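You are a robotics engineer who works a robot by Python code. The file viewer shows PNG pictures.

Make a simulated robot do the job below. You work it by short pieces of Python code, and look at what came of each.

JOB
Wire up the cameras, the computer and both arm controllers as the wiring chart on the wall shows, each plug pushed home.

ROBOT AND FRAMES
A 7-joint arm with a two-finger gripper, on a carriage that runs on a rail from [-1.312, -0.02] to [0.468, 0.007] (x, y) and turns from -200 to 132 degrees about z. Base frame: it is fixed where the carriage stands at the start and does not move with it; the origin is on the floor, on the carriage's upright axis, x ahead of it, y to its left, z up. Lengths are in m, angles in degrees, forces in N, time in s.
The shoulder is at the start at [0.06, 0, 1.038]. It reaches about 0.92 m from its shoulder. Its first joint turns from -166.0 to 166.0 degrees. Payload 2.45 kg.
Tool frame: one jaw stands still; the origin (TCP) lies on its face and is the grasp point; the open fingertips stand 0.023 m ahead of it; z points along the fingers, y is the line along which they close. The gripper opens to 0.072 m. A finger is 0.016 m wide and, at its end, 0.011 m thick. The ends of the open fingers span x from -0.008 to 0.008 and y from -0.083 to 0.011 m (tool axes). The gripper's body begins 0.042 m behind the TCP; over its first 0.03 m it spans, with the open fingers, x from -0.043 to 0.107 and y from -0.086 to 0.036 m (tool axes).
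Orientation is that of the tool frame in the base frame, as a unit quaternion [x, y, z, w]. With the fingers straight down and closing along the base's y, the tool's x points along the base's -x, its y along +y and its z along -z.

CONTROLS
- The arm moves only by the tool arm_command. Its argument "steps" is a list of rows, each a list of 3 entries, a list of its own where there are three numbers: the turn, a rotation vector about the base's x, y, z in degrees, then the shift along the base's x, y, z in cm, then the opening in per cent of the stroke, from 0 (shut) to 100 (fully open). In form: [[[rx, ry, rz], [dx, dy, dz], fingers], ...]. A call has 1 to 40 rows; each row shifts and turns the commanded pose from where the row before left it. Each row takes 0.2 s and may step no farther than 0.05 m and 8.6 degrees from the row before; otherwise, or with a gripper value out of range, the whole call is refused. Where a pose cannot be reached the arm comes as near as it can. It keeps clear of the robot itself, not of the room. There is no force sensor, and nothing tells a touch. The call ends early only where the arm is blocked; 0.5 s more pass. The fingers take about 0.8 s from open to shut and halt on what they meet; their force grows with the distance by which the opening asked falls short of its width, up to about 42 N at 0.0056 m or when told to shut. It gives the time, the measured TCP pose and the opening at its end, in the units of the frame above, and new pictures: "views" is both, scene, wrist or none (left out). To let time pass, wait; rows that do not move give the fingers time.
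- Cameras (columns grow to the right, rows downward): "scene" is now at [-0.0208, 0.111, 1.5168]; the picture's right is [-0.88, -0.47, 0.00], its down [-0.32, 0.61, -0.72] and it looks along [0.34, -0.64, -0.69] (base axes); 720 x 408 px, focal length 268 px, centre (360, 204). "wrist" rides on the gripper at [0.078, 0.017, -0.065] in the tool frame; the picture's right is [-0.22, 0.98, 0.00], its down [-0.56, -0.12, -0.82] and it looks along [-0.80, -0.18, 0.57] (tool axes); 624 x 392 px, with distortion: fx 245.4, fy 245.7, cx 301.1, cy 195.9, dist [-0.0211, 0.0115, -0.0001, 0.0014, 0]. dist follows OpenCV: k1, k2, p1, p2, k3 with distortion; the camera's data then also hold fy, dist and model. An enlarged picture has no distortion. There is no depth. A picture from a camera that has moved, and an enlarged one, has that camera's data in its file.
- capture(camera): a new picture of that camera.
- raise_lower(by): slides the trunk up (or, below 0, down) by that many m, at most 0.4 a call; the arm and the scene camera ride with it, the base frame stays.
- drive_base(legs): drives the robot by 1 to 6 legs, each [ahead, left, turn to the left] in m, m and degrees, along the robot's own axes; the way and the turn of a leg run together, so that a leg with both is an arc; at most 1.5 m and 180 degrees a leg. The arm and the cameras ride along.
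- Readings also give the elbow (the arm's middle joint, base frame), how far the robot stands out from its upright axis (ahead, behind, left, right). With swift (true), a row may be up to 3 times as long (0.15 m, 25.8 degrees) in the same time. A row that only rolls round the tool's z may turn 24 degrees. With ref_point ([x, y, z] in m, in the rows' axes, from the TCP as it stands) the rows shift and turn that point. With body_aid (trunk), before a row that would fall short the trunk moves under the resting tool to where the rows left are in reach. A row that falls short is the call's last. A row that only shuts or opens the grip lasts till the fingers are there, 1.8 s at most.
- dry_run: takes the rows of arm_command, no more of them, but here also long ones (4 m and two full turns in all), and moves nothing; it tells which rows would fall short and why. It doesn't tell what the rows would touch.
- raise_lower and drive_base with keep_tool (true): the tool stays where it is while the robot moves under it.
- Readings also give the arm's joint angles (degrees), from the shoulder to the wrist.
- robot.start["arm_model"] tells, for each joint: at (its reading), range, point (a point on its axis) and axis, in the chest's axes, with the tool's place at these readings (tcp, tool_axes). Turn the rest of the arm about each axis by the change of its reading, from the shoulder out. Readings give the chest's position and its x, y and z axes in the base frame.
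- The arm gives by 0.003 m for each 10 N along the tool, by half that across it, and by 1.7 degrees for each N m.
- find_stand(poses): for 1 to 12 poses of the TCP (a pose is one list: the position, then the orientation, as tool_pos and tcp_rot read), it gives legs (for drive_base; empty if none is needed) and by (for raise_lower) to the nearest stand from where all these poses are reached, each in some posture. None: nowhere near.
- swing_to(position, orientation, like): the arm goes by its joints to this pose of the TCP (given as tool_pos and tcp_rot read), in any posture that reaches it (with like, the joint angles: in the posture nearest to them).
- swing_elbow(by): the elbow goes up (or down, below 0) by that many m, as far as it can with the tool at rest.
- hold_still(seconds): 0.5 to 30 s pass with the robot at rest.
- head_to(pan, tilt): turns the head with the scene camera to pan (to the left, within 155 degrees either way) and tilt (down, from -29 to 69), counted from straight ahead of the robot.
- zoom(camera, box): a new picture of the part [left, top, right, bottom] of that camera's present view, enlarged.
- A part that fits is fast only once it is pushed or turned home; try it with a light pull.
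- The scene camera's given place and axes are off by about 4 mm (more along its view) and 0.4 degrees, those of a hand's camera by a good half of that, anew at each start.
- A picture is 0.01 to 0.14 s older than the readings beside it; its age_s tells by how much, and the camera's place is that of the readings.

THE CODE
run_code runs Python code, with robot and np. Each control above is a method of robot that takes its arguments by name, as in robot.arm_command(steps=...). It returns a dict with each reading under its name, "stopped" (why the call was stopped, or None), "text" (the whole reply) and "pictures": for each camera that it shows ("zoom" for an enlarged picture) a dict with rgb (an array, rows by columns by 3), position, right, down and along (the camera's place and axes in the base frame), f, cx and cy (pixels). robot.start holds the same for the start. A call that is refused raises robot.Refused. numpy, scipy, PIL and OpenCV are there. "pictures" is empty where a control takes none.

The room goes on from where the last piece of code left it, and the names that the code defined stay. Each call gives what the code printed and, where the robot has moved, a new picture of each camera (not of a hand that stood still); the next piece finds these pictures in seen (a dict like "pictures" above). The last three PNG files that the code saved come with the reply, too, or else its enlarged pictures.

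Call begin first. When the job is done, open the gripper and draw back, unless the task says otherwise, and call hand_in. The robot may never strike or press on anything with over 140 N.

Request:
begin()

```text
The code runs in /workdir/runs/start0.
time: 0.0
tool_pos: [-0.127, -0.2368, 1.1905]
tcp_rot: [0.0, 1.0, 0.001, 0.001]
finger_gap: 0.0719
joint angles: [43.5, -25.2, -60.9, 117.4, -49.6, 91.4, -123.5]
elbow: [-0.0766, 0.0836, 1.4145]
trunk travel left (down, up): [-0.521, 0.069]
robot x, y, heading: [-0.0007, 0.0001, 0.2]
stands out: [0.68, 1.523, 0.219, 0.323]
chest position: [-0.0001, -0.0, 1.0376]
chest axes: [[1.0, 0.0, 0.0], [0.0, 1.0, 0.0], [0.0, 0.0, 1.0]]
head pan, tilt: [-62.0, 43.6]
at 0 s; pictures: scene, wrist
```

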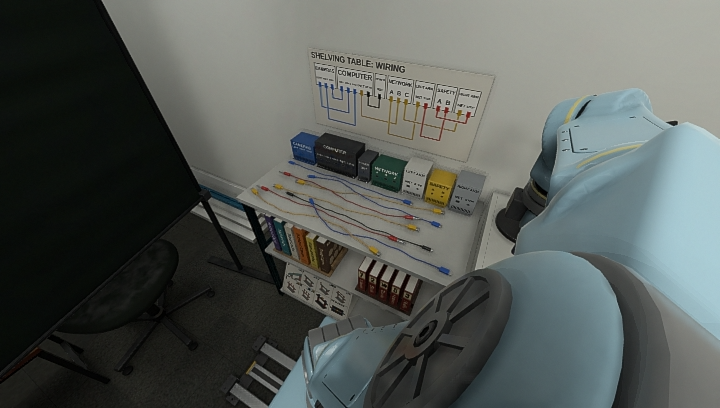

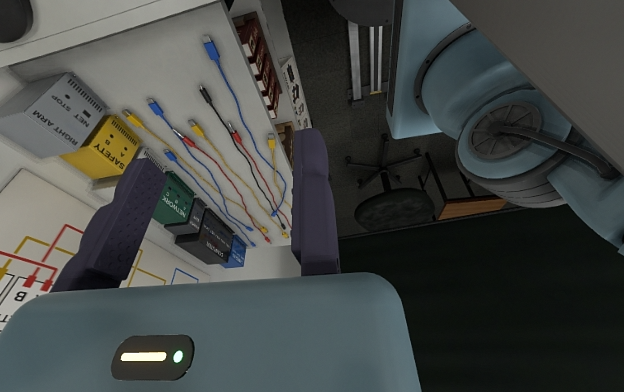

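```python
print(robot.start.keys())
for k,v in robot.start.items():
    if k!='pictures': print(k,v)
from PIL import Image
def save(p,name):
    Image.fromarray(p['rgb'] if isinstance(p,dict) else p).save(name)
r=robot.zoom(camera='scene',box=[300,40,500,165])
print(r.keys(), {k:v for k,v in r['pictures']['zoom'].items() if k!='rgb'}, r['pictures']['zoom']['rgb'].shape)
save(r['pictures']['zoom'],'a.png')
r=robot.zoom(camera='scene',box=[280,120,500,230])
save(r['pictures']['zoom'],'b.png')
r=robot.zoom(camera='scene',box=[235,150,475,290])
save(r['pictures']['zoom'],'c.png')
```

```text
dict_keys(['stopped', 'text', 'time', 'tool_pos', 'tcp_rot', 'finger_gap', 'joint angles', 'elbow', 'trunk travel left (down, up)', 'robot x, y, heading', 'stands out', 'chest position', 'chest axes', 'head pan, tilt', 'pictures', 'arm_model'])
stopped None
text time: 0.0
tool_pos: [-0.127, -0.2368, 1.1905]
tcp_rot: [0.0, 1.0, 0.001, 0.001]
finger_gap: 0.0719
joint angles: [43.5, -25.2, -60.9, 117.4, -49.6, 91.4, -123.5]
elbow: [-0.0766, 0.0836, 1.4145]
trunk travel left (down, up): [-0.521, 0.069]
robot x, y, heading: [-0.0007, 0.0001, 0.2]
stands out: [0.68, 1.523, 0.219, 0.323]
chest position: [-0.0001, -0.0, 1.0376]
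chest axes: [[1.0, 0.0, 0.0], [0.0, 1.0, 0.0], [0.0, 0.0, 1.0]]
head pan, tilt: [-62.0, 43.6]
time 0.0
tool_pos [-0.127, -0.2368, 1.1905]
tcp_rot [0.0, 1.0, 0.001, 0.001]
finger_gap 0.0719
joint angles [43.5, -25.2, -60.9, 117.4, -49.6, 91.4, -123.5]
elbow [-0.0766, 0.0836, 1.4145]
trunk travel left (down, up) [-0.521, 0.069]
robot x, y, heading [-0.0007, 0.0001, 0.2]
stands out [0.68, 1.523, 0.219, 0.323]
chest position [-0.0001, -0.0, 1.0376]
chest axes [[1.0, 0.0, 0.0], [0.0, 1.0, 0.0], [0.0, 0.0, 1.0]]
head pan, tilt [-62.0, 43.6]
arm_model {'at': [43.51, -25.21, -60.87, 117.37, -49.61, 91.39, -123.52], 'range': [[-164.0, 164.0], [-84.0, 118.0], [-147.0, 147.0], [2.0, 147.0], [-164.0, 164.0], [-164.0, 164.0], [-172.0, 172.0]], 'point': [[0.06, 0.0, -0.1684], [0.06, 0.0, 0.0], [0.0224, 0.0357, 0.1102], [-0.0762, 0.0832, 0.3752], [-0.1029, -0.0236, 0.3855], [-0.1268, -0.2367, 0.3344], [-0.1267, -0.2367, 0.2644]], 'axis': [[0.0, 0.0, -1.0], [0.6885, 0.7252, 0.0], [-0.3089, 0.2933, 0.9047], [0.9083, -0.191, 0.3721], [-0.1084, -0.9667, -0.2318], [0.7219, -0.4784, -0.5], [0.0001, -0.0002, -1.0]], 'slides': [False, False, False, False, False, False, False], 'tcp': [-0.1267, -0.2367, 0.1528], 'tool_axes': [[-1.0, 0.0003, -0.0001], [0.0003, 1.0, -0.0002], [0.0001, -0.0002, -1.0]]}
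dict_keys(['stopped', 'text', '3.26 times; it has an f, cx and cy of its own', 'pictures']) {'position': array([-0.0208,  0.111 ,  1.5168]), 'right': array([-0.883 , -0.4694,  0.    ]), 'down': array([-0.3236,  0.6086, -0.7245]), 'along': array([ 0.3401, -0.6397, -0.6893]), 'f': 874.8, 'cx': 229.4, 'cy': 535.3, 'age_s': 0.018} (408, 720, 3)
at 0 s; pictures: a.png, b.png, c.png
```

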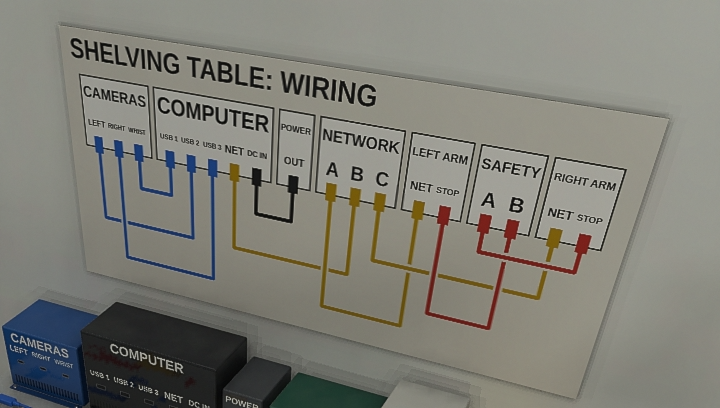

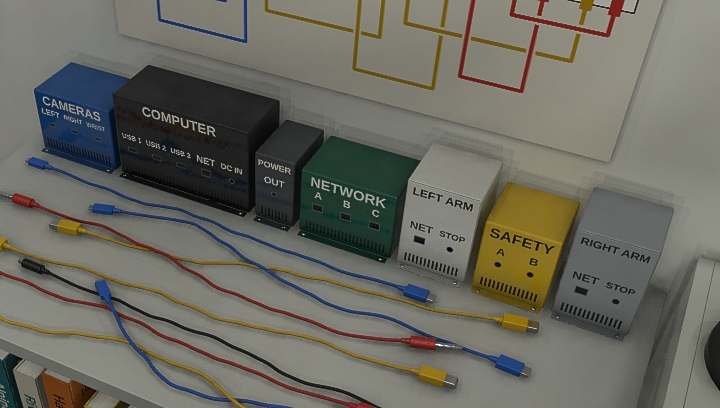

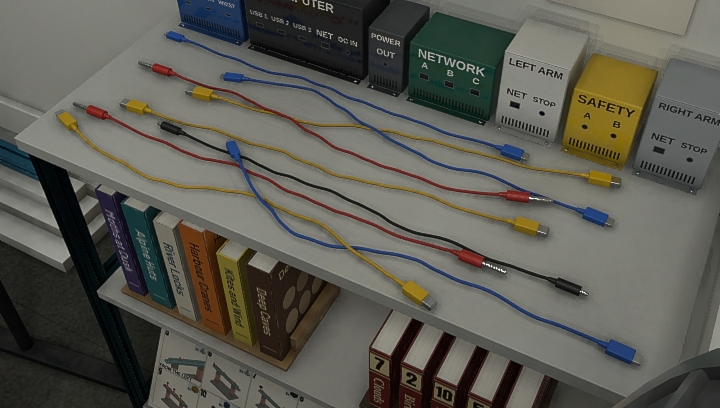

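```python
import time
r=robot.zoom(camera='scene',box=[305,55,425,140])
save(r['pictures']['zoom'],'a.png')
r=robot.zoom(camera='scene',box=[375,70,495,155])
save(r['pictures']['zoom'],'b.png')
r=robot.zoom(camera='wrist',box=[0,20,320,300])
save(r['pictures']['zoom'],'c.png')
print({k:v for k,v in r['pictures']['zoom'].items() if k!='rgb'}, r['pictures']['zoom']['rgb'].shape)
print({k:v for k,v in robot.start['pictures']['wrist'].items() if k!='rgb'})
import os; print(os.listdir('.'))
```

```text
{'position': array([-0.2049, -0.2196,  1.2546]), 'right': array([2.183e-01, 9.759e-01, 6.000e-04]), 'down': array([ 0.5596, -0.1257,  0.8192]), 'along': array([ 0.7995, -0.1785, -0.5736]), 'f': 337.3, 'cx': 446.8, 'cy': 244.0, 'age_s': 0.046} (388, 624, 3)
{'position': array([-0.2049, -0.2196,  1.2546]), 'right': array([2.183e-01, 9.759e-01, 6.000e-04]), 'down': array([ 0.5596, -0.1257,  0.8192]), 'along': array([ 0.7995, -0.1785, -0.5736]), 'f': 245.4, 'cx': 301.1, 'cy': 195.9, 'fy': 245.7, 'dist': array([-0.0211,  0.0115, -0.0001,  0.0014,  0.    ]), 'model': 'radial', 'age_s': 0.046}
['now.json', '.link', '.new', 'a.png', '.mark', 'c.png', '.shown', 'printed.txt', 'pics', 'b.png']
at 0 s; pictures: a.png, b.png, c.png
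```

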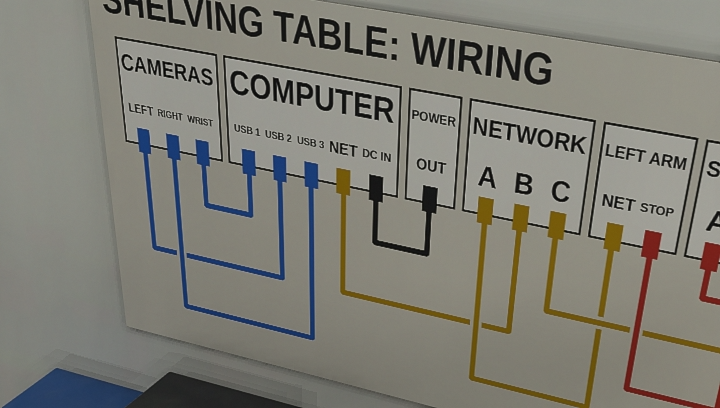

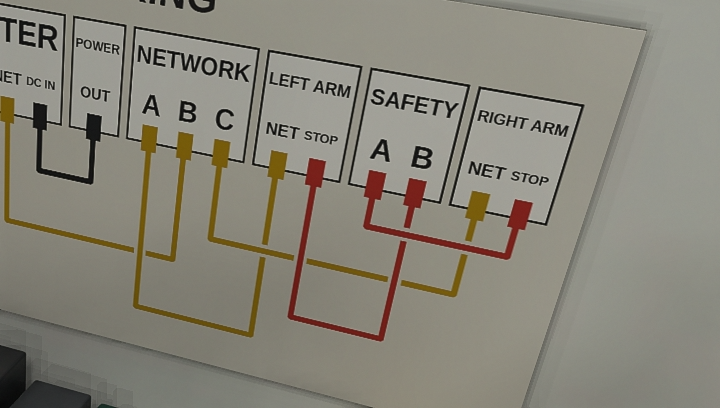

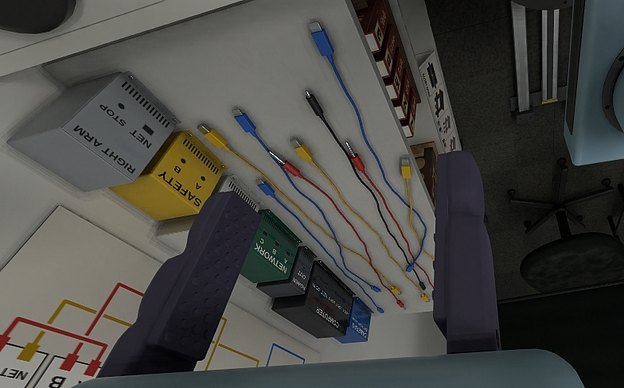

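```python
lib = r'''
import numpy as np, cv2, pickle, os
from PIL import Image, ImageDraw
from scipy.spatial.transform import Rotation as Rot
np.set_printoptions(precision=4,suppress=True,linewidth=160)
def save(p,name):
    Image.fromarray(p['rgb'] if isinstance(p,dict) else p).save(name)
def camR(p):
    R=np.stack([p['right'],p['down'],p['along']],1)
    u,s,vt=np.linalg.svd(R); return u@vt
def Kof(p):
    return np.array([[p['f'],0,p['cx']],[0,p.get('fy',p['f']),p['cy']],[0,0,1.]])
def ray(p,uv):
    d=p.get('dist',None)
    if d is not None:
        xy=cv2.undistortPoints(np.array([[uv]],float),Kof(p),np.array(d,float))[0,0]
    else:
        xy=np.array([(uv[0]-p['cx'])/p['f'],(uv[1]-p['cy'])/p.get('fy',p['f'])])
    v=camR(p)@np.array([xy[0],xy[1],1.]); return np.array(p['position'],float),v/np.linalg.norm(v)
def proj(p,X):
    X=np.atleast_2d(np.array(X,float)); c=(X-p['position'])@camR(p)
    d=p.get('dist',None)
    if d is None: d=np.zeros(5)
    uv=cv2.projectPoints(c.reshape(-1,1,3),np.zeros(3),np.zeros(3),Kof(p),np.array(d,float))[0][:,0]
    return uv if len(uv)>1 else uv[0]
def tri(obs):
    A=np.zeros((3,3));b=np.zeros(3)
    rs=[ray(p,uv) for p,uv in obs]
    for o,v in rs:
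        M=np.eye(3)-np.outer(v,v);A+=M;b+=M@o
    X=np.linalg.solve(A,b)
    return X,[round(float(np.linalg.norm(np.cross(X-o,v)))*1000,2) for o,v in rs]
def onplane(p,uv,n,d):
    o,v=ray(p,uv); n=np.array(n,float); t=(d-n@o)/(n@v); return o+t*v
def onz(p,uv,z): return onplane(p,uv,[0,0,1],z)
'''
open('lib.py','w').write(lib); exec(lib)
S0=robot.start['pictures']['scene'];W0=robot.start['pictures']['wrist']
zc=robot.zoom(camera='scene',box=[235,150,475,290])['pictures']['zoom']
zw=robot.zoom(camera='wrist',box=[0,20,320,300])['pictures']['zoom']
for n,a,b in [('blue near',(620,351),(322,42)),('black',(567,286),(315,105)),('red',(470,258),(358,163)),('yel',(526,226),(304,153)),('blue2',(595,216),(245,123)),('yel2',(600,179),(215,138)),('RA stop',(690,160),(121,106)),('RA net',(658,150),(148,130)),('yel far',(200,94),(424,286)),('blue far',(175,37),(380,310)),('red far',(161,69),(399,302)),('yel near',(415,292),(405,171))]:
    print(n,tri([(zc,a),(zw,b)]))
print(os.listdir('pics'))
```

```text
blue near (array([-0.0357, -0.4245,  0.7854]), [0.21, 0.21])
black (array([ 0.0417, -0.4786,  0.7896]), [0.26, 0.26])
red (array([ 0.1549, -0.4591,  0.7972]), [1.05, 1.05])
yel (array([ 0.1143, -0.539 ,  0.7966]), [1.7, 1.7])
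blue2 (array([ 0.0449, -0.6017,  0.7896]), [1.72, 1.72])
yel2 (array([ 0.0577, -0.6677,  0.7914]), [2.17, 2.17])
RA stop (array([-0.0382, -0.714 ,  0.8307]), [2.81, 2.81])
RA net (array([ 0.0023, -0.7152,  0.8294]), [2.83, 2.83])
yel far (array([ 0.5367, -0.4582,  0.8676]), [24.76, 24.76])
blue far (array([ 0.7451, -0.6534,  0.7996]), [1.77, 1.77])
red far (array([ 0.7147, -0.5794,  0.7943]), [0.09, 0.09])
yel near (array([ 0.1908, -0.3844,  0.7973]), [1.11, 1.11])
['001_scene.png', '007_zoom.json', '004_zoom.png', '008_zoom.png', '000_scene.png', '003_zoom.json', '005_zoom.png', '002_zoom.json', '000_wrist.json', '000_scene.json', '001_wrist.json', '007_zoom.png', '001_wrist.png', '008_zoom.json', '009_zoom.png', '000_wrist.png', '006_zoom.json', '006_zoom.png', '004_zoom.json', '003_zoom.png', '009_zoom.json', '002_zoom.png', '005_zoom.json', '001_scene.json']
at 0 s; pictures: 008_zoom.png, 009_zoom.png
```

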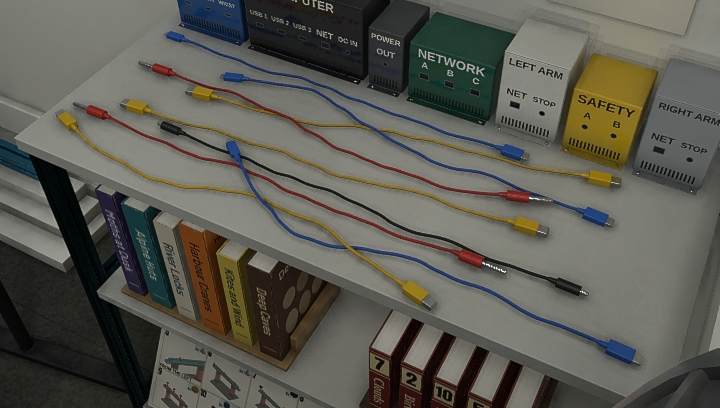

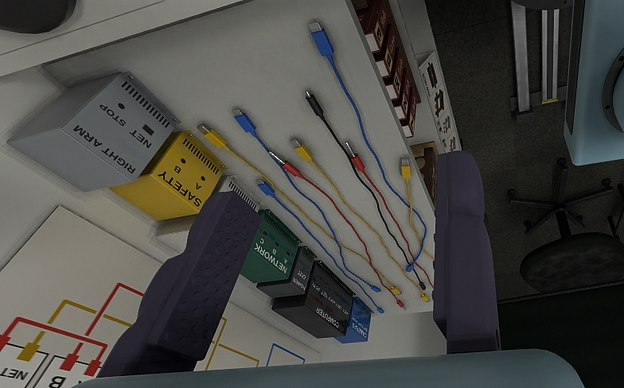

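```python
ims=[]
for pan,tilt in [(0,45),(-120,40),(70,45),(-30,65)]:
    r=robot.head_to(pan=pan,tilt=tilt); ims.append(r['pictures']['scene']['rgb']); print(r['pictures']['scene']['position'])
save(np.vstack([np.hstack(ims[:2]),np.hstack(ims[2:])]),'a.png')
r=robot.head_to(pan=-62,tilt=43)
```

```text
[0.0222 0.1846 1.5146]
[-0.103   0.1101  1.5222]
[-0.0317  0.2618  1.5148]
[-0.007   0.1539  1.4894]
at 11 s; pictures: scene, wrist, a.png
```

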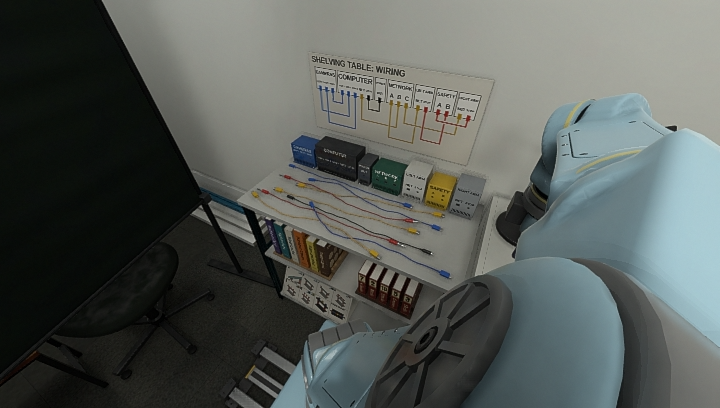

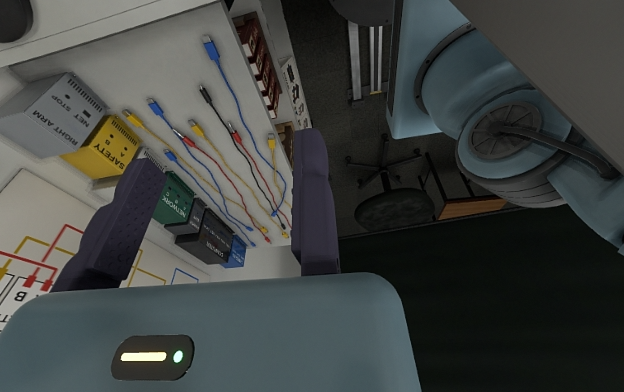

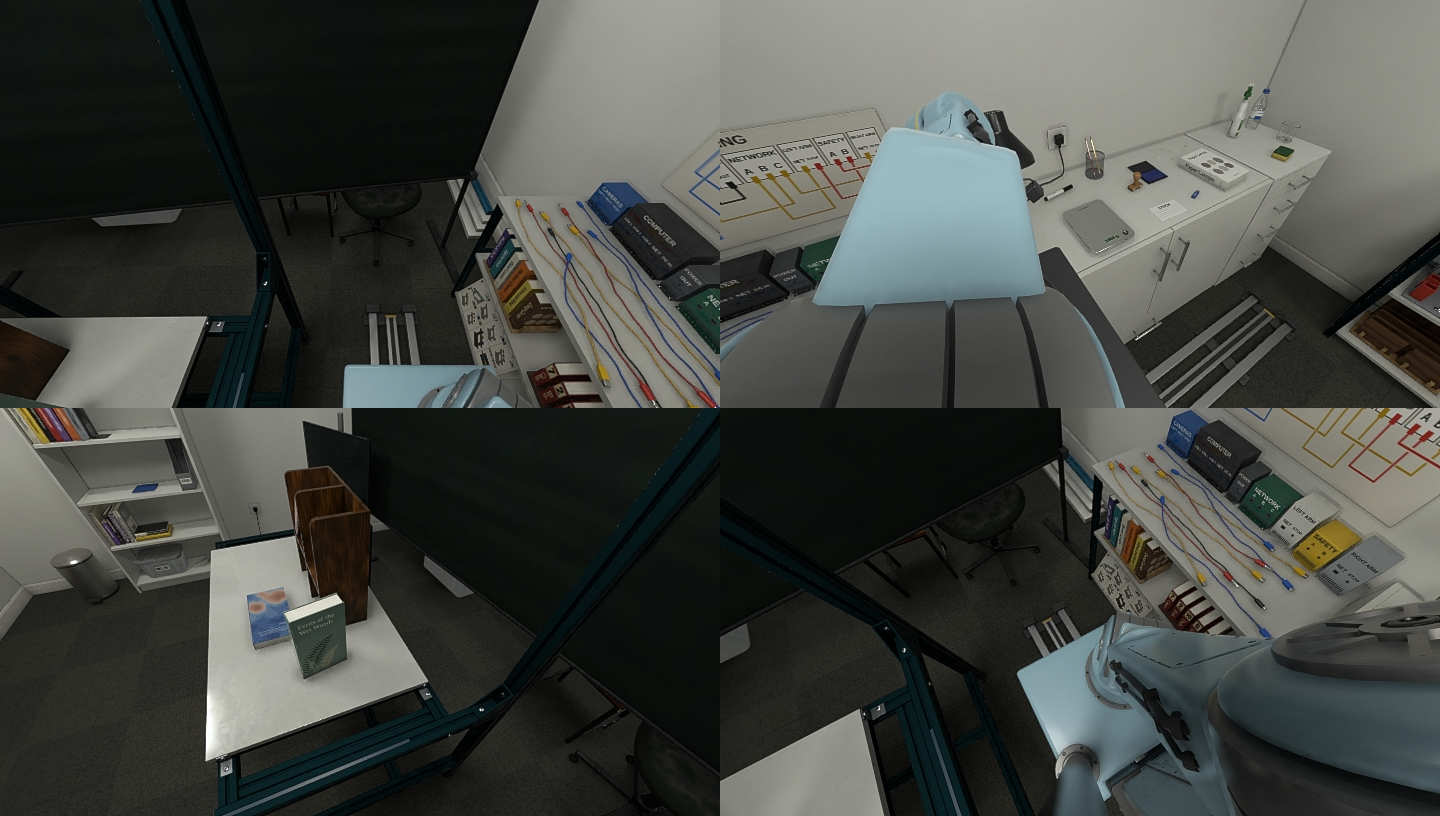

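```python
lib2=r'''
AM=robot.start['arm_model']
def fk(q,chest=None,axes=None):
    R=np.eye(3);t=np.zeros(3);pts=[]
    for i in range(7):
        a=np.array(AM['axis'][i]);a=a/np.linalg.norm(a);p=np.array(AM['point'][i])
        pts.append(R@p+t)
        Ri=Rot.from_rotvec(a*np.radians(q[i]-AM['at'][i])).as_matrix()
        t=R@(p-Ri@p)+t;R=R@Ri
    P=R@np.array(AM['tcp'])+t;Rt=R@np.array(AM['tool_axes']).T
    if chest is not None:
        A=np.array(axes).T
        return A@P+chest,A@Rt,np.array([A@p+chest for p in pts])
    return P,Rt,np.array(pts)
'''
open('lib2.py','w').write(lib2); exec(lib2)
for q in [[0,0,0,0,0,0,0],[0,30,0,90,0,60,0],[90,30,0,90,0,60,0],[90,30,0,90,0,15,0],[90,30,0,90,0,60,90],[90,30,0,90,0,60,-90]]:
    P,R,pts=fk(q);print(q,P,'\n',R.T,'\n',pts[[1,3,5]])
S=seen['scene']
print(onz(zc,(17,140),0.785),onz(zc,(650,408),0.785),onz(zc,(300,262),0.785))
```

```text
[0, 0, 0, 0, 0, 0, 0] [0.0601 0.     0.9117] 
 [[ 1.      0.0001  0.    ]
 [-0.0001  1.      0.    ]
 [-0.     -0.      1.    ]] 
 [[ 0.06    0.      0.    ]
 [ 0.0983 -0.      0.4059]
 [ 0.0601 -0.0001  0.7301]]
[0, 30, 0, 90, 0, 60, 0] [0.6262 0.0394 0.0287] 
 [[-0.8994  0.4332 -0.0581]
 [ 0.4042  0.8749  0.2668]
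 [ 0.1664  0.2165 -0.962 ]] 
 [[ 0.06    0.      0.    ]
 [ 0.2961 -0.      0.3324]
 [ 0.596  -0.0001  0.2034]]
[90, 30, 0, 90, 0, 60, 0] [ 0.0994 -0.5662  0.0287] 
 [[ 0.4332  0.8994 -0.0581]
 [ 0.8749 -0.4042  0.2668]
 [ 0.2165 -0.1664 -0.962 ]] 
 [[ 0.06    0.      0.    ]
 [ 0.06   -0.2361  0.3324]
 [ 0.0599 -0.536   0.2034]]
[90, 30, 0, 90, 0, 15, 0] [ 0.0627 -0.6689  0.0796] 
 [[ 0.1295  0.677  -0.7245]
 [ 0.9915 -0.0775  0.1048]
 [ 0.0148 -0.7319 -0.6813]] 
 [[ 0.06    0.      0.    ]
 [ 0.06   -0.2361  0.3324]
 [ 0.0599 -0.536   0.2034]]
[90, 30, 0, 90, 0, 60, 90] [ 0.0994 -0.5662  0.0287] 
 [[ 0.8749 -0.4042  0.2668]
 [-0.4332 -0.8994  0.0581]
 [ 0.2165 -0.1664 -0.962 ]] 
 [[ 0.06    0.      0.    ]
 [ 0.06   -0.2361  0.3324]
 [ 0.0599 -0.536   0.2034]]
[90, 30, 0, 90, 0, 60, -90] [ 0.0994 -0.5662  0.0287] 
 [[-0.8749  0.4042 -0.2668]
 [ 0.4332  0.8994 -0.0581]
 [ 0.2165 -0.1664 -0.962 ]] 
 [[ 0.06    0.      0.    ]
 [ 0.06   -0.2361  0.3324]
 [ 0.0599 -0.536   0.2034]]
[ 0.7962 -0.3655  0.785 ] [-0.0804 -0.3733  0.785 ] [ 0.3339 -0.3668  0.785 ]
at 11 s; pictures: none, as the robot has not moved
```

```python
r=robot.drive_base(legs=[[0.33,0,0]])
print(r['text'])
if not r['stopped']:
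    r=robot.drive_base(legs=[[0,0,-90]])
    print(r['text'])
r=robot.head_to(pan=-8,tilt=52)
```

```text
time: 13.2
tool_pos: [0.2041, -0.2319, 1.1916]
tcp_rot: [0.003, 1.0, 0.0, 0.0]
finger_gap: 0.0719
joint angles: [43.5, -25.2, -60.9, 117.4, -49.6, 91.4, -123.5]
elbow: [0.26, 0.084, 1.4142]
trunk travel left (down, up): [-0.521, 0.069]
robot x, y, heading: [0.3367, 0.0075, -0.6]
stands out: [0.347, 1.858, 0.219, 0.323]
chest position: [0.334, 0.0051, 1.0367]
chest axes: [[1.0, -0.0057, 0.0002], [0.0057, 1.0, 0.0005], [-0.0002, -0.0005, 1.0]]
head pan, tilt: [-62.0, 42.9]
time: 17.3
tool_pos: [0.0978, 0.1336, 1.1902]
tcp_rot: [0.709, 0.705, 0.001, 0.0]
finger_gap: 0.0719
joint angles: [43.5, -25.2, -60.9, 117.4, -49.6, 91.4, -123.5]
elbow: [0.4164, 0.0814, 1.4133]
trunk travel left (down, up): [-0.521, 0.069]
robot x, y, heading: [0.3322, 0.0053, -90.4]
stands out: [0.218, 0.234, 0.347, 1.857]
chest position: [0.3341, 0.0056, 1.0367]
chest axes: [[-0.0051, -1.0, 0.0], [1.0, -0.0051, 0.0], [0.0, 0.0, 1.0]]
head pan, tilt: [-61.9, 42.9]
at 19 s; pictures: scene, wrist
```

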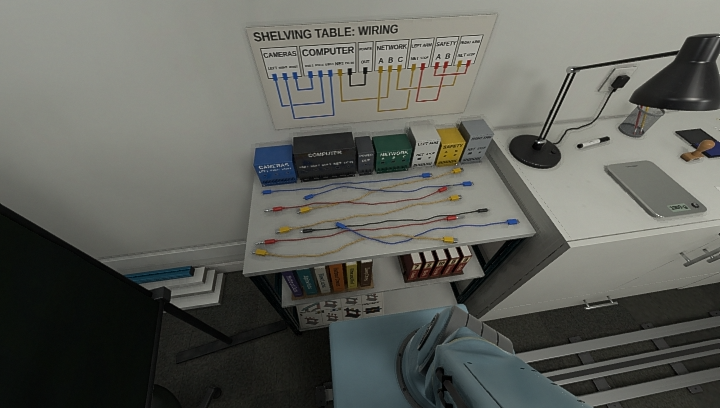

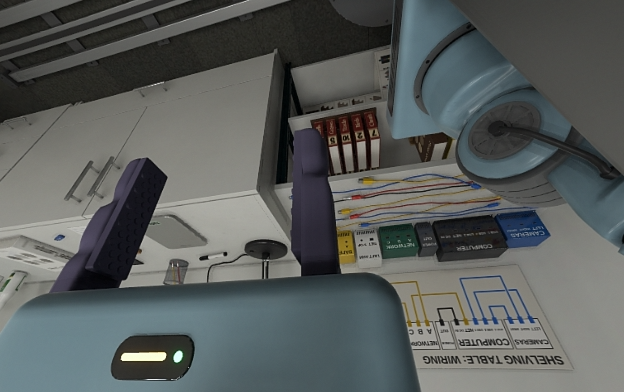

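```python
S1=seen['scene'];print({k:v for k,v in S1.items() if k!='rgb'})
Z1=robot.zoom(camera='scene',box=[245,140,385,265])['pictures']['zoom']
Z2=robot.zoom(camera='scene',box=[380,115,530,255])['pictures']['zoom']
Z3=robot.zoom(camera='scene',box=[240,110,540,280])['pictures']['zoom']
save(Z1,'a.png');save(Z2,'b.png');save(Z3,'c.png')
```

```text
{'position': array([ 0.5075, -0.0104,  1.5049]), 'right': array([-0.9896,  0.144 ,  0.    ]), 'down': array([ 0.1136,  0.7808, -0.6144]), 'along': array([-0.0885, -0.608 , -0.789 ]), 'f': 268.0, 'cx': 360.0, 'cy': 204.0, 'age_s': 0.035}
at 19 s; pictures: a.png, b.png, c.png
```

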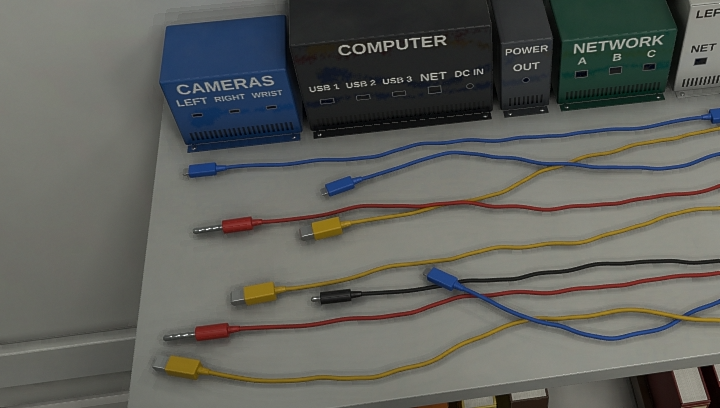

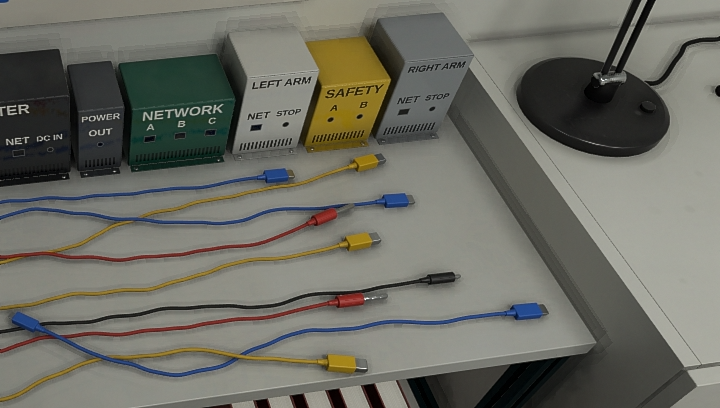

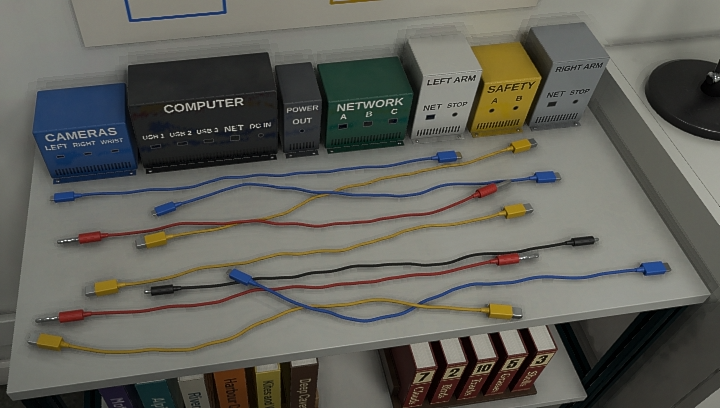

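```python
lib3=r'''
from scipy.optimize import least_squares
def toolR(psi,th,roll=0):
    ps,t=np.radians([psi,th]);f=np.array([np.cos(ps),np.sin(ps),0]);u=np.array([0,0,1.])
    z=np.sin(t)*f-np.cos(t)*u;x=np.cos(t)*f+np.sin(t)*u
    R=np.stack([x,np.cross(z,x),z],1)
    return Rot.from_rotvec(f*np.radians(roll)).as_matrix()@R
RNG=np.array(AM['range'])
def ik(P,R,q0,chest,axes,w=0.0005):
    q0=np.clip(np.array(q0,float),RNG[:,0]+1,RNG[:,1]-1)
    def res(q):
        p,r,_=fk(q,chest,axes)
        return np.r_[(p-P)*10,Rot.from_matrix(r@R.T).as_rotvec(),w*np.radians(q-q0)*10]
    s=least_squares(res,q0,bounds=(RNG[:,0],RNG[:,1]))
    return s.x,np.linalg.norm(s.fun[:6])
'''
open('lib3.py','w').write(lib3); exec(lib3)
st=robot.hold_still(seconds=0.5)
CH=np.array(st['chest position']);CA=np.array(st['chest axes'])
print(fk(st['joint angles'],CH,CA)[0],st['tool_pos'])
rng=np.random.default_rng(0)
for name,P,psi in [('ins',[0.35,-0.68,0.85],-90),('insL',[0.75,-0.68,0.85],-90),('insR',[-0.03,-0.68,0.85],-90),('pickL',[0.7,-0.5,0.81],0),('pickR',[0.05,-0.5,0.81],180)]:
    print(name)
    for j5 in (-120,-40,40,120):
      for j6 in (-60,60):
        q,e=ik(np.array(P),toolR(psi,40),[0,40,0,80,j5,j6,0],CH,CA)
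        if e<0.003: print('  ',q.round(0),fk(q,CH,CA)[2][3].round(2))
```

```text
[0.0981 0.1332 1.1893] [0.0977, 0.1334, 1.1903]
ins
   [-38.  67. -56. 105. -42. -47. -80.] [ 0.54 -0.38  1.17]
   [   4.   51.    9.  105. -162.   19.  -30.] [ 0.31 -0.39  1.26]
   [-40.  69. -59. 105. -42. -50. -76.] [ 0.55 -0.37  1.16]
   [  12.   52.   20.  105. -148.   23.  -52.] [ 0.27 -0.39  1.26]
   [ 30.  63.  48. 105.  65. -43. 112.] [ 0.17 -0.39  1.2 ]
   [-22.  54. -29. 105. 131.  26.  52.] [ 0.45 -0.39  1.25]
   [ -9.  51. -10. 105. 159.  18.  18.] [ 0.38 -0.39  1.26]
   [-11.  51. -13. 105. 154.  19.  24.] [ 0.39 -0.39  1.26]
insL
   [ -60.   74.  -48.   65. -136.  -27.   31.] [ 0.66 -0.28  1.12]
   [-27.  68.  27.  65. -97.  50. -99.] [ 0.53 -0.39  1.16]
   [ -41.   66.   -3.   65.  -62.   32. -104.] [ 0.58 -0.35  1.17]
   [ -36.   66.    8.   65.  -76.   38. -100.] [ 0.56 -0.37  1.17]
   [-27.  68.  27.  65. 109. -50. 107.] [ 0.52 -0.4   1.15]
   [-39.  66.   0.  65. 131. -34.  95.] [ 0.58 -0.35  1.17]
   [-46.  66. -13.  65. 149. -28.  82.] [ 0.6  -0.33  1.17]
   [-49.  67. -20.  65. 161. -25.  73.] [ 0.62 -0.32  1.16]
insR
   [  46.   63.   21.   75. -145.  -16.  -66.] [ 0.07 -0.32  1.19]
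   [  48.   64.   24.   75. -155.  -15.  -59.] [ 0.06 -0.32  1.18]
   [ 12.  71. -47.  75. -60. -61. -82.] [ 0.22 -0.43  1.15]
   [ 32.  61.  -6.  75. -98. -31. -90.] [ 0.13 -0.37  1.2 ]
   [36. 61.  0. 75. 61. 27. 78.] [ 0.11 -0.36  1.2 ]
   [ 24.  63. -21.  75.  76.  42.  69.] [ 0.16 -0.39  1.19]
   [ 29.  62. -11.  75.  70.  35.  72.] [ 0.14 -0.38  1.2 ]
   [ 18.  66. -33.  75.  82.  51.  66.] [ 0.19 -0.41  1.17]
pickL
   [  -2.   65.   41.  103. -164.   -6.  -85.] [ 0.37 -0.43  1.19]
   [ -0.  66.  43. 103.  -9.   6. 112.] [ 0.36 -0.44  1.18]
   [ -51.   60.  -31.  103.  -59.  -66. -123.] [ 0.61 -0.3   1.21]
   [ -4.  63.  38. 103.  39.   8.  67.] [ 0.38 -0.43  1.19]
   [  9.  78.  62. 103. 105. -24.   3.] [ 0.3  -0.45  1.1 ]
   [-27.  55.   3. 103.  80.  37.  25.] [ 0.5  -0.37  1.24]
   [-14.  58.  21. 103.  73.  22.  33.] [ 0.44 -0.4   1.22]
   [-32.  55.  -3. 103.  81.  42.  24.] [ 0.52 -0.36  1.24]
pickR
   [ -17.   71.  -54.  110. -113.  -13.   26.] [ 0.42 -0.44  1.15]
   [  21.   53.    1.  110. -102.   43.  -37.] [ 0.21 -0.38  1.25]
   [ -5.  60. -34. 110. -65.  13. -45.] [ 0.34 -0.42  1.21]
   [  8.  55. -17. 110. -90.  29. -35.] [ 0.27 -0.4   1.24]
   [ -9.  63. -42. 110. -30.   7. -74.] [ 0.37 -0.43  1.2 ]
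   [ -9.  63. -41. 110. -35.   8. -70.] [ 0.37 -0.43  1.2 ]
   [-10.  64. -43. 110. 164.  -7.  99.] [ 0.37 -0.43  1.19]
   [-10.  64. -43. 110. 164.  -7.  99.] [ 0.37 -0.43  1.19]
at 19 s; pictures: scene, wrist
```

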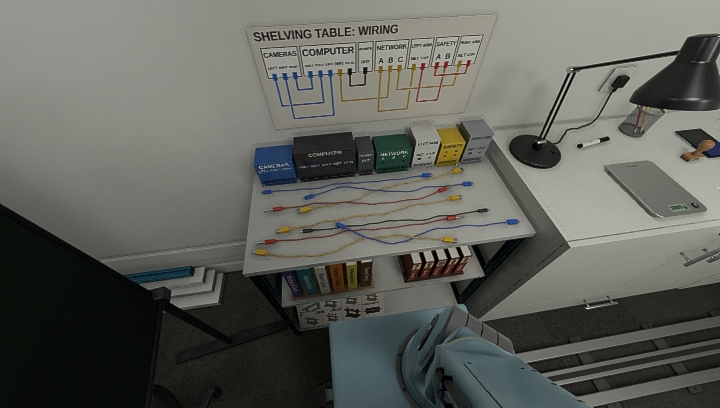

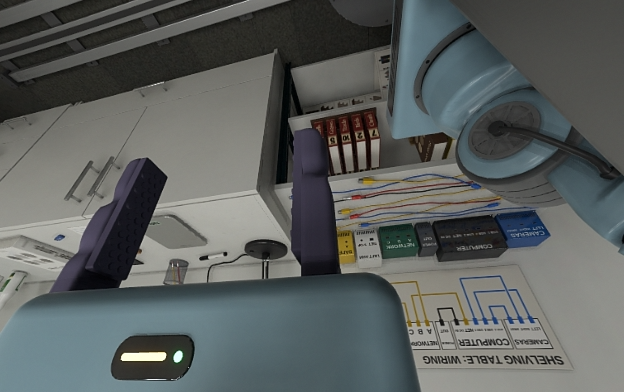

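```python
lib4=r'''
ST={}
def upd(r):
    for k,v in r.items():
        if k!='pictures': ST[k]=v
    if r.get('stopped'): print('STOPPED:',r['stopped'])
    return r
def pose():
    return np.array(ST['tool_pos'],float),Rot.from_quat(ST['tcp_rot']).as_matrix()
def quat(R): return [float(x) for x in Rot.from_matrix(R).as_quat()]
GR=[100.]
def mkrows(P0,R0,P1,R1,g,step=0.03,ang=6.,n=None):
    dv=Rot.from_matrix(R1@R0.T).as_rotvec(degrees=True);dp=np.array(P1)-P0
    if n is None: n=max(1,int(np.ceil(max(np.linalg.norm(dp)/step,np.linalg.norm(dv)/ang))))
    return [[[float(x) for x in dv/n],[float(x) for x in dp*100/n],float(g)] for i in range(n)]
def run(rows,**kw):
    r=None
    for i in range(0,len(rows),40):
        r=upd(robot.arm_command(steps=rows[i:i+40],**kw))
        if r['stopped']: break
    return r
def goto(P,R=None,g=None,step=0.03,ang=6.,dry=False,verbose=True):
    P0,R0=pose()
    if R is None:R=R0
    if g is not None and not dry: GR[0]=g
    rows=mkrows(P0,R0,P,R,GR[0],step,ang)
    if dry: return robot.dry_run(steps=rows)
    r=run(rows)
    P1,R1=pose()
    if verbose: print('at',P1,'err mm',((P1-P)*1000).round(1),'deg',Rot.from_matrix(R1@R.T).as_rotvec(degrees=True).round(2),'q',ST['joint angles'],'gap',ST['finger_gap'])
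    return r
def cap(cam='wrist'): return robot.capture(camera=cam)['pictures'][cam]
def zoom(box,cam='wrist'): return robot.zoom(camera=cam,box=[float(b) for b in box])['pictures']['zoom']
def chest(): return np.array(ST['chest position']),np.array(ST['chest axes'])
'''
open('lib4.py','w').write(lib4); exec(lib4)
upd(st)
P=np.array([0.35,-0.45,1.0]);R=toolR(90,0)
q,e=ik(P,R,[0,25,0,110,-10,50,-10],*chest());print(q,e)
# joint-space path preview
q0=np.array(ST['joint angles'])
for s in np.linspace(0,1,9):
    p,r_,pts=fk(q0+(q-q0)*s,*chest());print(p,r_[:,2].round(2),pts[3].round(2))
```

```text
[ -2.1874  18.1965   0.4594 123.0221 -11.9578  45.0933  -9.1732] 8.123833127424103e-06
[0.0981 0.1332 1.1893] [ 0. -0. -1.] [0.42 0.08 1.41]
[0.0498 0.0495 1.195 ] [-0.05  0.06 -1.  ] [0.38 0.06 1.43]
[ 0.0237 -0.0453  1.1902] [-0.1   0.08 -0.99] [0.35 0.02 1.44]
[ 0.0227 -0.1443  1.1752] [-0.14  0.08 -0.99] [ 0.33 -0.01  1.44]
[ 0.0477 -0.2396  1.151 ] [-0.16  0.06 -0.98] [ 0.31 -0.06  1.44]
[ 0.0973 -0.3238  1.119 ] [-0.16  0.03 -0.99] [ 0.31 -0.1   1.44]
[ 0.168  -0.3901  1.0815] [-0.13  0.   -0.99] [ 0.31 -0.14  1.43]
[ 0.2545 -0.4332  1.0409] [-0.07 -0.01 -1.  ] [ 0.32 -0.18  1.42]
[ 0.35 -0.45  1.  ] [ 0.  0. -1.] [ 0.34 -0.22  1.41]
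at 19 s; pictures: none, as the robot has not moved
```

```python
r=upd(robot.swing_to(position=P.tolist(),orientation=quat(R),like=q.tolist()));print(r['text'])
```

```text
time: 23.1
tool_pos: [0.3513, -0.4498, 0.9995]
tcp_rot: [0.707, 0.708, 0.001, -0.001]
finger_gap: 0.0719
joint angles: [-2.5, 18.3, 0.2, 123.1, -11.9, 45.0, -9.1]
elbow: [0.3393, -0.22, 1.4119]
trunk travel left (down, up): [-0.521, 0.069]
robot x, y, heading: [0.3321, 0.0053, -90.3]
stands out: [0.51, 0.228, 0.347, 1.857]
chest position: [0.3341, 0.0056, 1.0366]
chest axes: [[-0.0042, -1.0, 0.0], [1.0, -0.0042, -0.0001], [0.0001, 0.0, 1.0]]
head pan, tilt: [-8.0, 52.1]
at 23 s; pictures: scene, wrist
```

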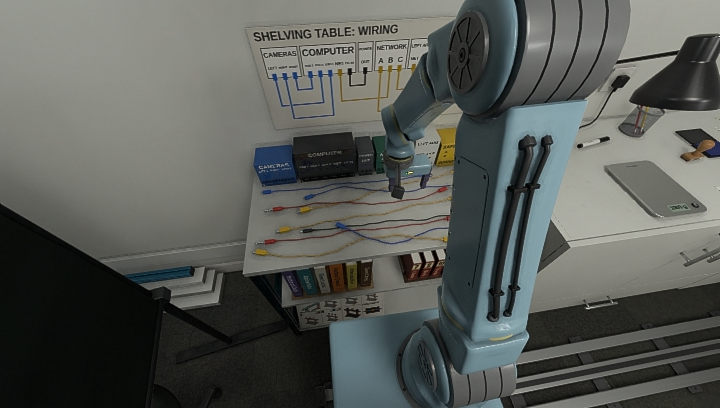

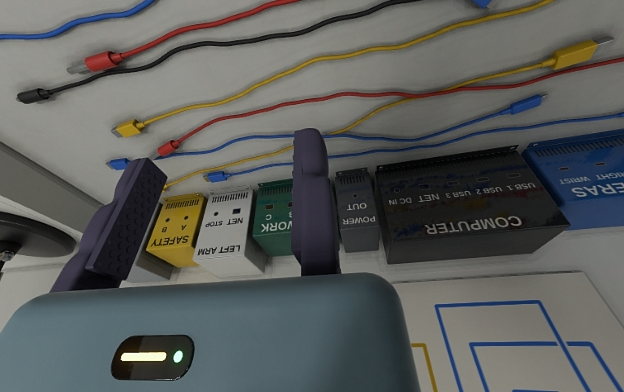

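```python
z1=zoom([370,130,460,210],'scene')
goto([0.45,-0.42,1.10],toolR(180,0),g=20)
P,R=pose();uv=proj(S1,P);print(uv)
z2=zoom([uv[0]-80,uv[1]-80,uv[0]+80,uv[1]+20],'scene')
save(z1,'a.png');save(z2,'b.png')
```

```text
at [ 0.4516 -0.4202  1.0998] err mm [ 1.6 -0.2 -0.2] deg [ 0.34  0.11 -0.11] q [-0.2, 8.7, 19.8, 116.3, -21.3, 65.4, -86.1] gap 0.014
[358.2718 167.8345]
at 27 s; pictures: scene, wrist, a.png, b.png
```

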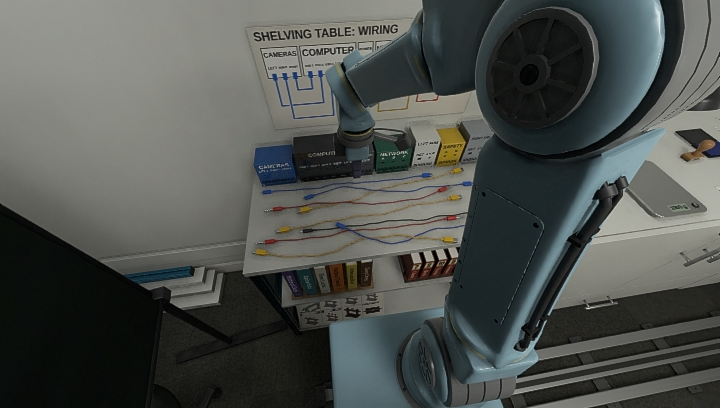

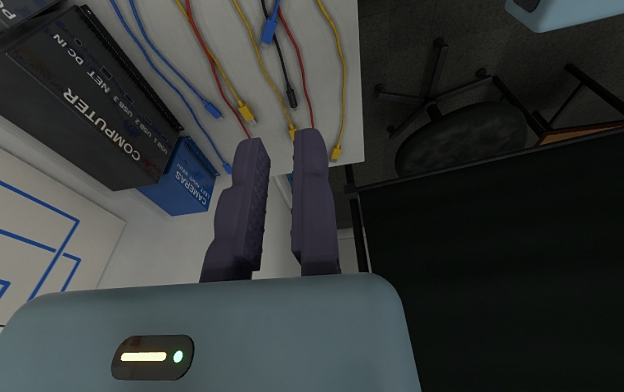

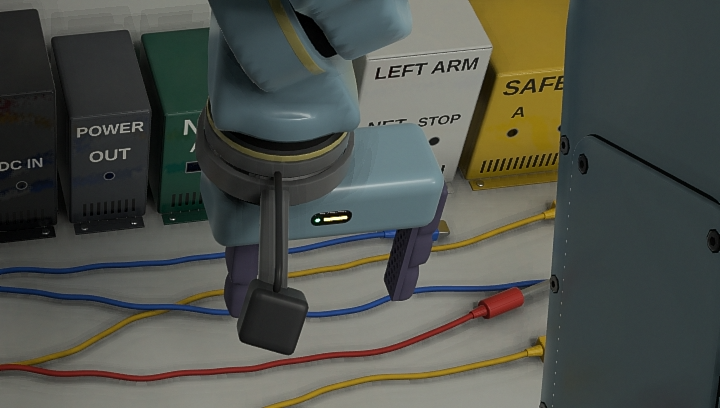

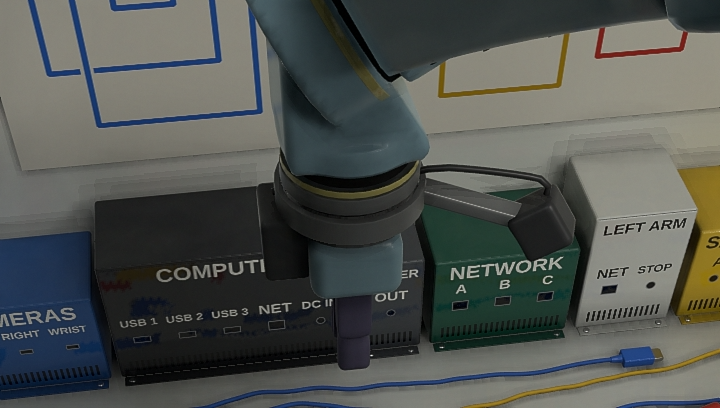

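```python
goto([0.45,-0.55,0.97],toolR(90,-15),g=100)
goto([0.47,-0.62,0.87],toolR(90,-15))
w=cap();save(w,'a.png')
z1=zoom([330,80,570,230]);save(z1,'b.png')
z2=zoom([130,100,300,230]);save(z2,'c.png')
```

```text
at [ 0.4476 -0.5494  0.9723] err mm [-2.4  0.6  2.3] deg [-0.11  0.28 -0.36] q [-20.0, 28.9, -6.8, 112.3, -9.1, 28.1, 9.1] gap 0.0715
at [ 0.4708 -0.6192  0.8685] err mm [ 0.8  0.8 -1.5] deg [-0.19 -0.2   0.35] q [-18.3, 46.6, -4.7, 99.3, -6.7, 22.6, 10.1] gap 0.0715
at 31 s; pictures: scene, wrist, a.png, b.png, c.png
```

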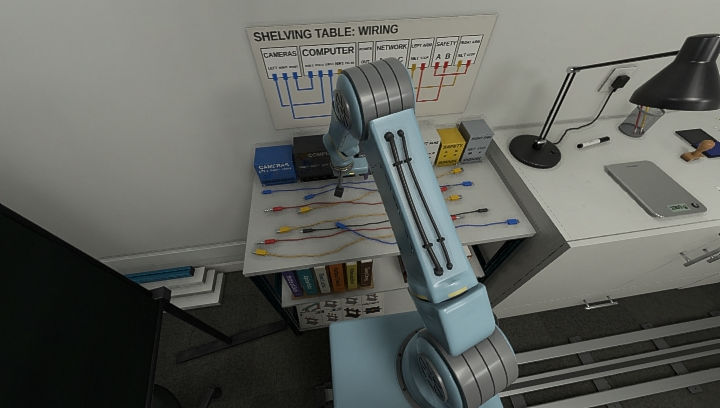

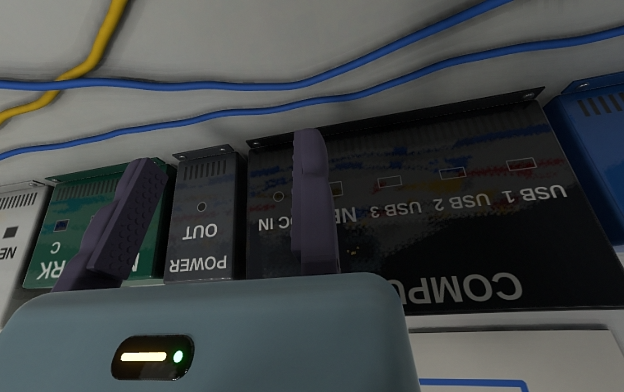

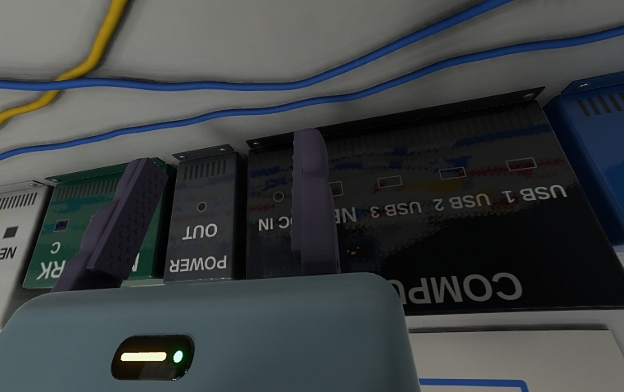

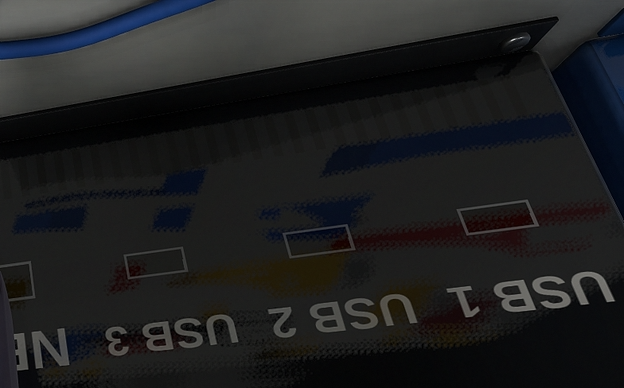

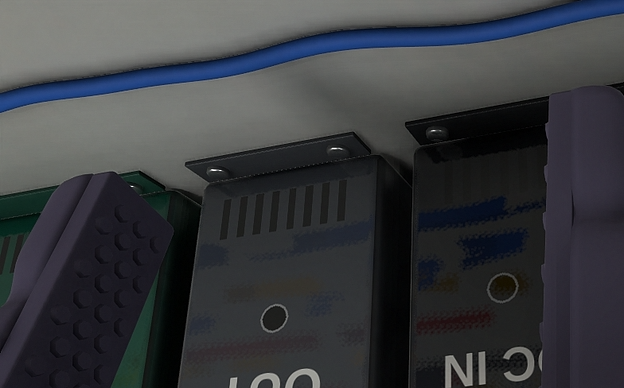

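```python
zb=None
import json
def loadpic(n):
    j=json.load(open(f'pics/{n}.json'));d={k:(np.array(v) if isinstance(v,list) else v) for k,v in j.items()};d['rgb']=np.array(Image.open(f'pics/{n}.png').convert('RGB'));return d
zb=loadpic('003_zoom');print({k:v for k,v in zb.items() if k!='rgb'})
ob={'CL':((53,126),Z1,(198,115)),'CR':((76,132),Z1,(235,111)),'CW':((100,138),Z1,(272,107)),
'U1':((133,150),Z1,(327,101)),'U2':((157,158),Z1,(364,97)),'U3':((181,165),Z1,(400,93)),'CN':((206,173),Z1,(435,90)),'DC':((232,181),Z1,(470,86)),'PO':((275,193),Z1,(526,80)),
'NA':((317,208),Z1,(581,74)),'NB':((346,216),Z1,(615,71)),'NC':((375,226),Z1,(650,67)),'LN':((419,240),Z2,(256,128)),'LS':((450,249),Z2,(286,125)),'SA':((498,265),Z2,(331,120)),'SB':((532,275),Z2,(360,116)),'RN':((581,291),Z2,(403,113)),'RS':((617,301),Z2,(432,109))}
SK0={}
for k,(a,Z,b) in ob.items():
    X,e=tri([(zb,a),(Z,b)]);SK0[k]=X;print(k,X,e)
for d in [(0,0,0),(0.1,0,0),(0.1,0,0),(0.1,0,0),(-0.1,0,0),(-0.1,0,0),(-0.1,0,0),(0,0,0.1),(0,0,0.1),(0,0,-0.1),(0,0,-0.1),(0,0.1,0),(0,0.1,0),(0,-0.1,0),(0,-0.1,0),(0,0,0)]:
    r=run([[[0,0,0],list(d),100]]);print(d,ST['tool_pos'],ST['tcp_rot'],cap()['position'],ST['time'])
```

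```text
{'position': array([-0.0208,  0.111 ,  1.5168]), 'right': array([-0.883 , -0.4694,  0.    ]), 'down': array([-0.3236,  0.6086, -0.7245]), 'along': array([ 0.3401, -0.6397, -0.6893]), 'f': 877.1, 'cx': 261.8, 'cy': 298.9, 'age_s': 0.018}
CL [ 0.7343 -0.6866  0.8453] [0.92, 0.92]
CR [ 0.6966 -0.6886  0.8448] [0.06, 0.06]
CW [ 0.6586 -0.6912  0.8441] [1.0, 1.0]
U1 [ 0.6008 -0.6879  0.846 ] [0.31, 0.31]
U2 [ 0.5619 -0.6876  0.8462] [0.66, 0.66]
U3 [ 0.5237 -0.6867  0.8478] [0.48, 0.48]
CN [ 0.4864 -0.6879  0.8463] [0.13, 0.13]
DC [ 0.4486 -0.6899  0.845 ] [0.09, 0.09]
PO [ 0.3874 -0.6918  0.8449] [0.84, 0.84]
NA [ 0.3272 -0.6906  0.845 ] [0.39, 0.39]
NB [ 0.2889 -0.6924  0.844 ] [0.67, 0.67]
NC [ 0.2498 -0.6921  0.844 ] [0.03, 0.03]
LN [ 0.1929 -0.6918  0.8444] [0.1, 0.1]
LS [ 0.1545 -0.6922  0.8447] [0.43, 0.43]
SA [ 0.0961 -0.6931  0.8437] [0.18, 0.18]
SB [ 0.0567 -0.6964  0.8422] [0.25, 0.25]
RN [ 0.0006 -0.6948  0.8421] [0.35, 0.35]
RS [-0.0386 -0.6967  0.8424] [0.51, 0.51]
(0, 0, 0) [0.4707, -0.6192, 0.8686] [0.699, 0.703, -0.092, 0.095] [ 0.4868 -0.5266  0.9093] 31.7
(0.1, 0, 0) [0.4706, -0.6195, 0.8687] [0.699, 0.703, -0.092, 0.095] [ 0.4873 -0.5278  0.9107] 32.4
(0.1, 0, 0) [0.4728, -0.6193, 0.8677] [0.699, 0.703, -0.092, 0.095] [ 0.4893 -0.5264  0.911 ] 32.8
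(0.1, 0, 0) [0.4742, -0.619, 0.8689] [0.699, 0.703, -0.092, 0.095] [ 0.4902 -0.5269  0.9101] 33.3
(-0.1, 0, 0) [0.4725, -0.6199, 0.8683] [0.699, 0.703, -0.092, 0.095] [ 0.4889 -0.5268  0.9112] 33.7
(-0.1, 0, 0) [0.4708, -0.62, 0.8688] [0.699, 0.703, -0.092, 0.095] [ 0.4872 -0.5279  0.9096] 34.2
(-0.1, 0, 0) [0.4694, -0.6202, 0.8694] [0.699, 0.703, -0.094, 0.094] [ 0.4862 -0.5284  0.9107] 34.6
(0, 0, 0.1) [0.471, -0.6207, 0.8703] [0.698, 0.704, -0.093, 0.095] [ 0.4857 -0.5268  0.9122] 35.1
(0, 0, 0.1) [0.4701, -0.6205, 0.8709] [0.699, 0.703, -0.093, 0.094] [ 0.4866 -0.5277  0.9126] 35.6
(0, 0, -0.1) [0.4692, -0.6189, 0.8687] [0.699, 0.703, -0.093, 0.094] [ 0.4856 -0.5278  0.9104] 36.2
(0, 0, -0.1) [0.4696, -0.6198, 0.8684] [0.699, 0.703, -0.093, 0.094] [ 0.4855 -0.5285  0.9096] 36.6
(0, 0.1, 0) [0.4713, -0.6191, 0.8689] [0.699, 0.703, -0.093, 0.094] [ 0.4864 -0.5263  0.9093] 37.1
(0, 0.1, 0) [0.4697, -0.6185, 0.8689] [0.699, 0.703, -0.093, 0.094] [ 0.4862 -0.5248  0.9097] 37.6
(0, -0.1, 0) [0.4704, -0.6185, 0.868] [0.699, 0.703, -0.093, 0.094] [ 0.4868 -0.5252  0.9104] 38.0
(0, -0.1, 0) [0.4692, -0.6204, 0.8695] [0.699, 0.703, -0.093, 0.094] [ 0.4863 -0.5289  0.9097] 38.6
(0, 0, 0) [0.4692, -0.6204, 0.8695] [0.699, 0.703, -0.093, 0.094] [ 0.4863 -0.5288  0.9097] 38.9
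at 39 s; pictures: scene, wrist
```

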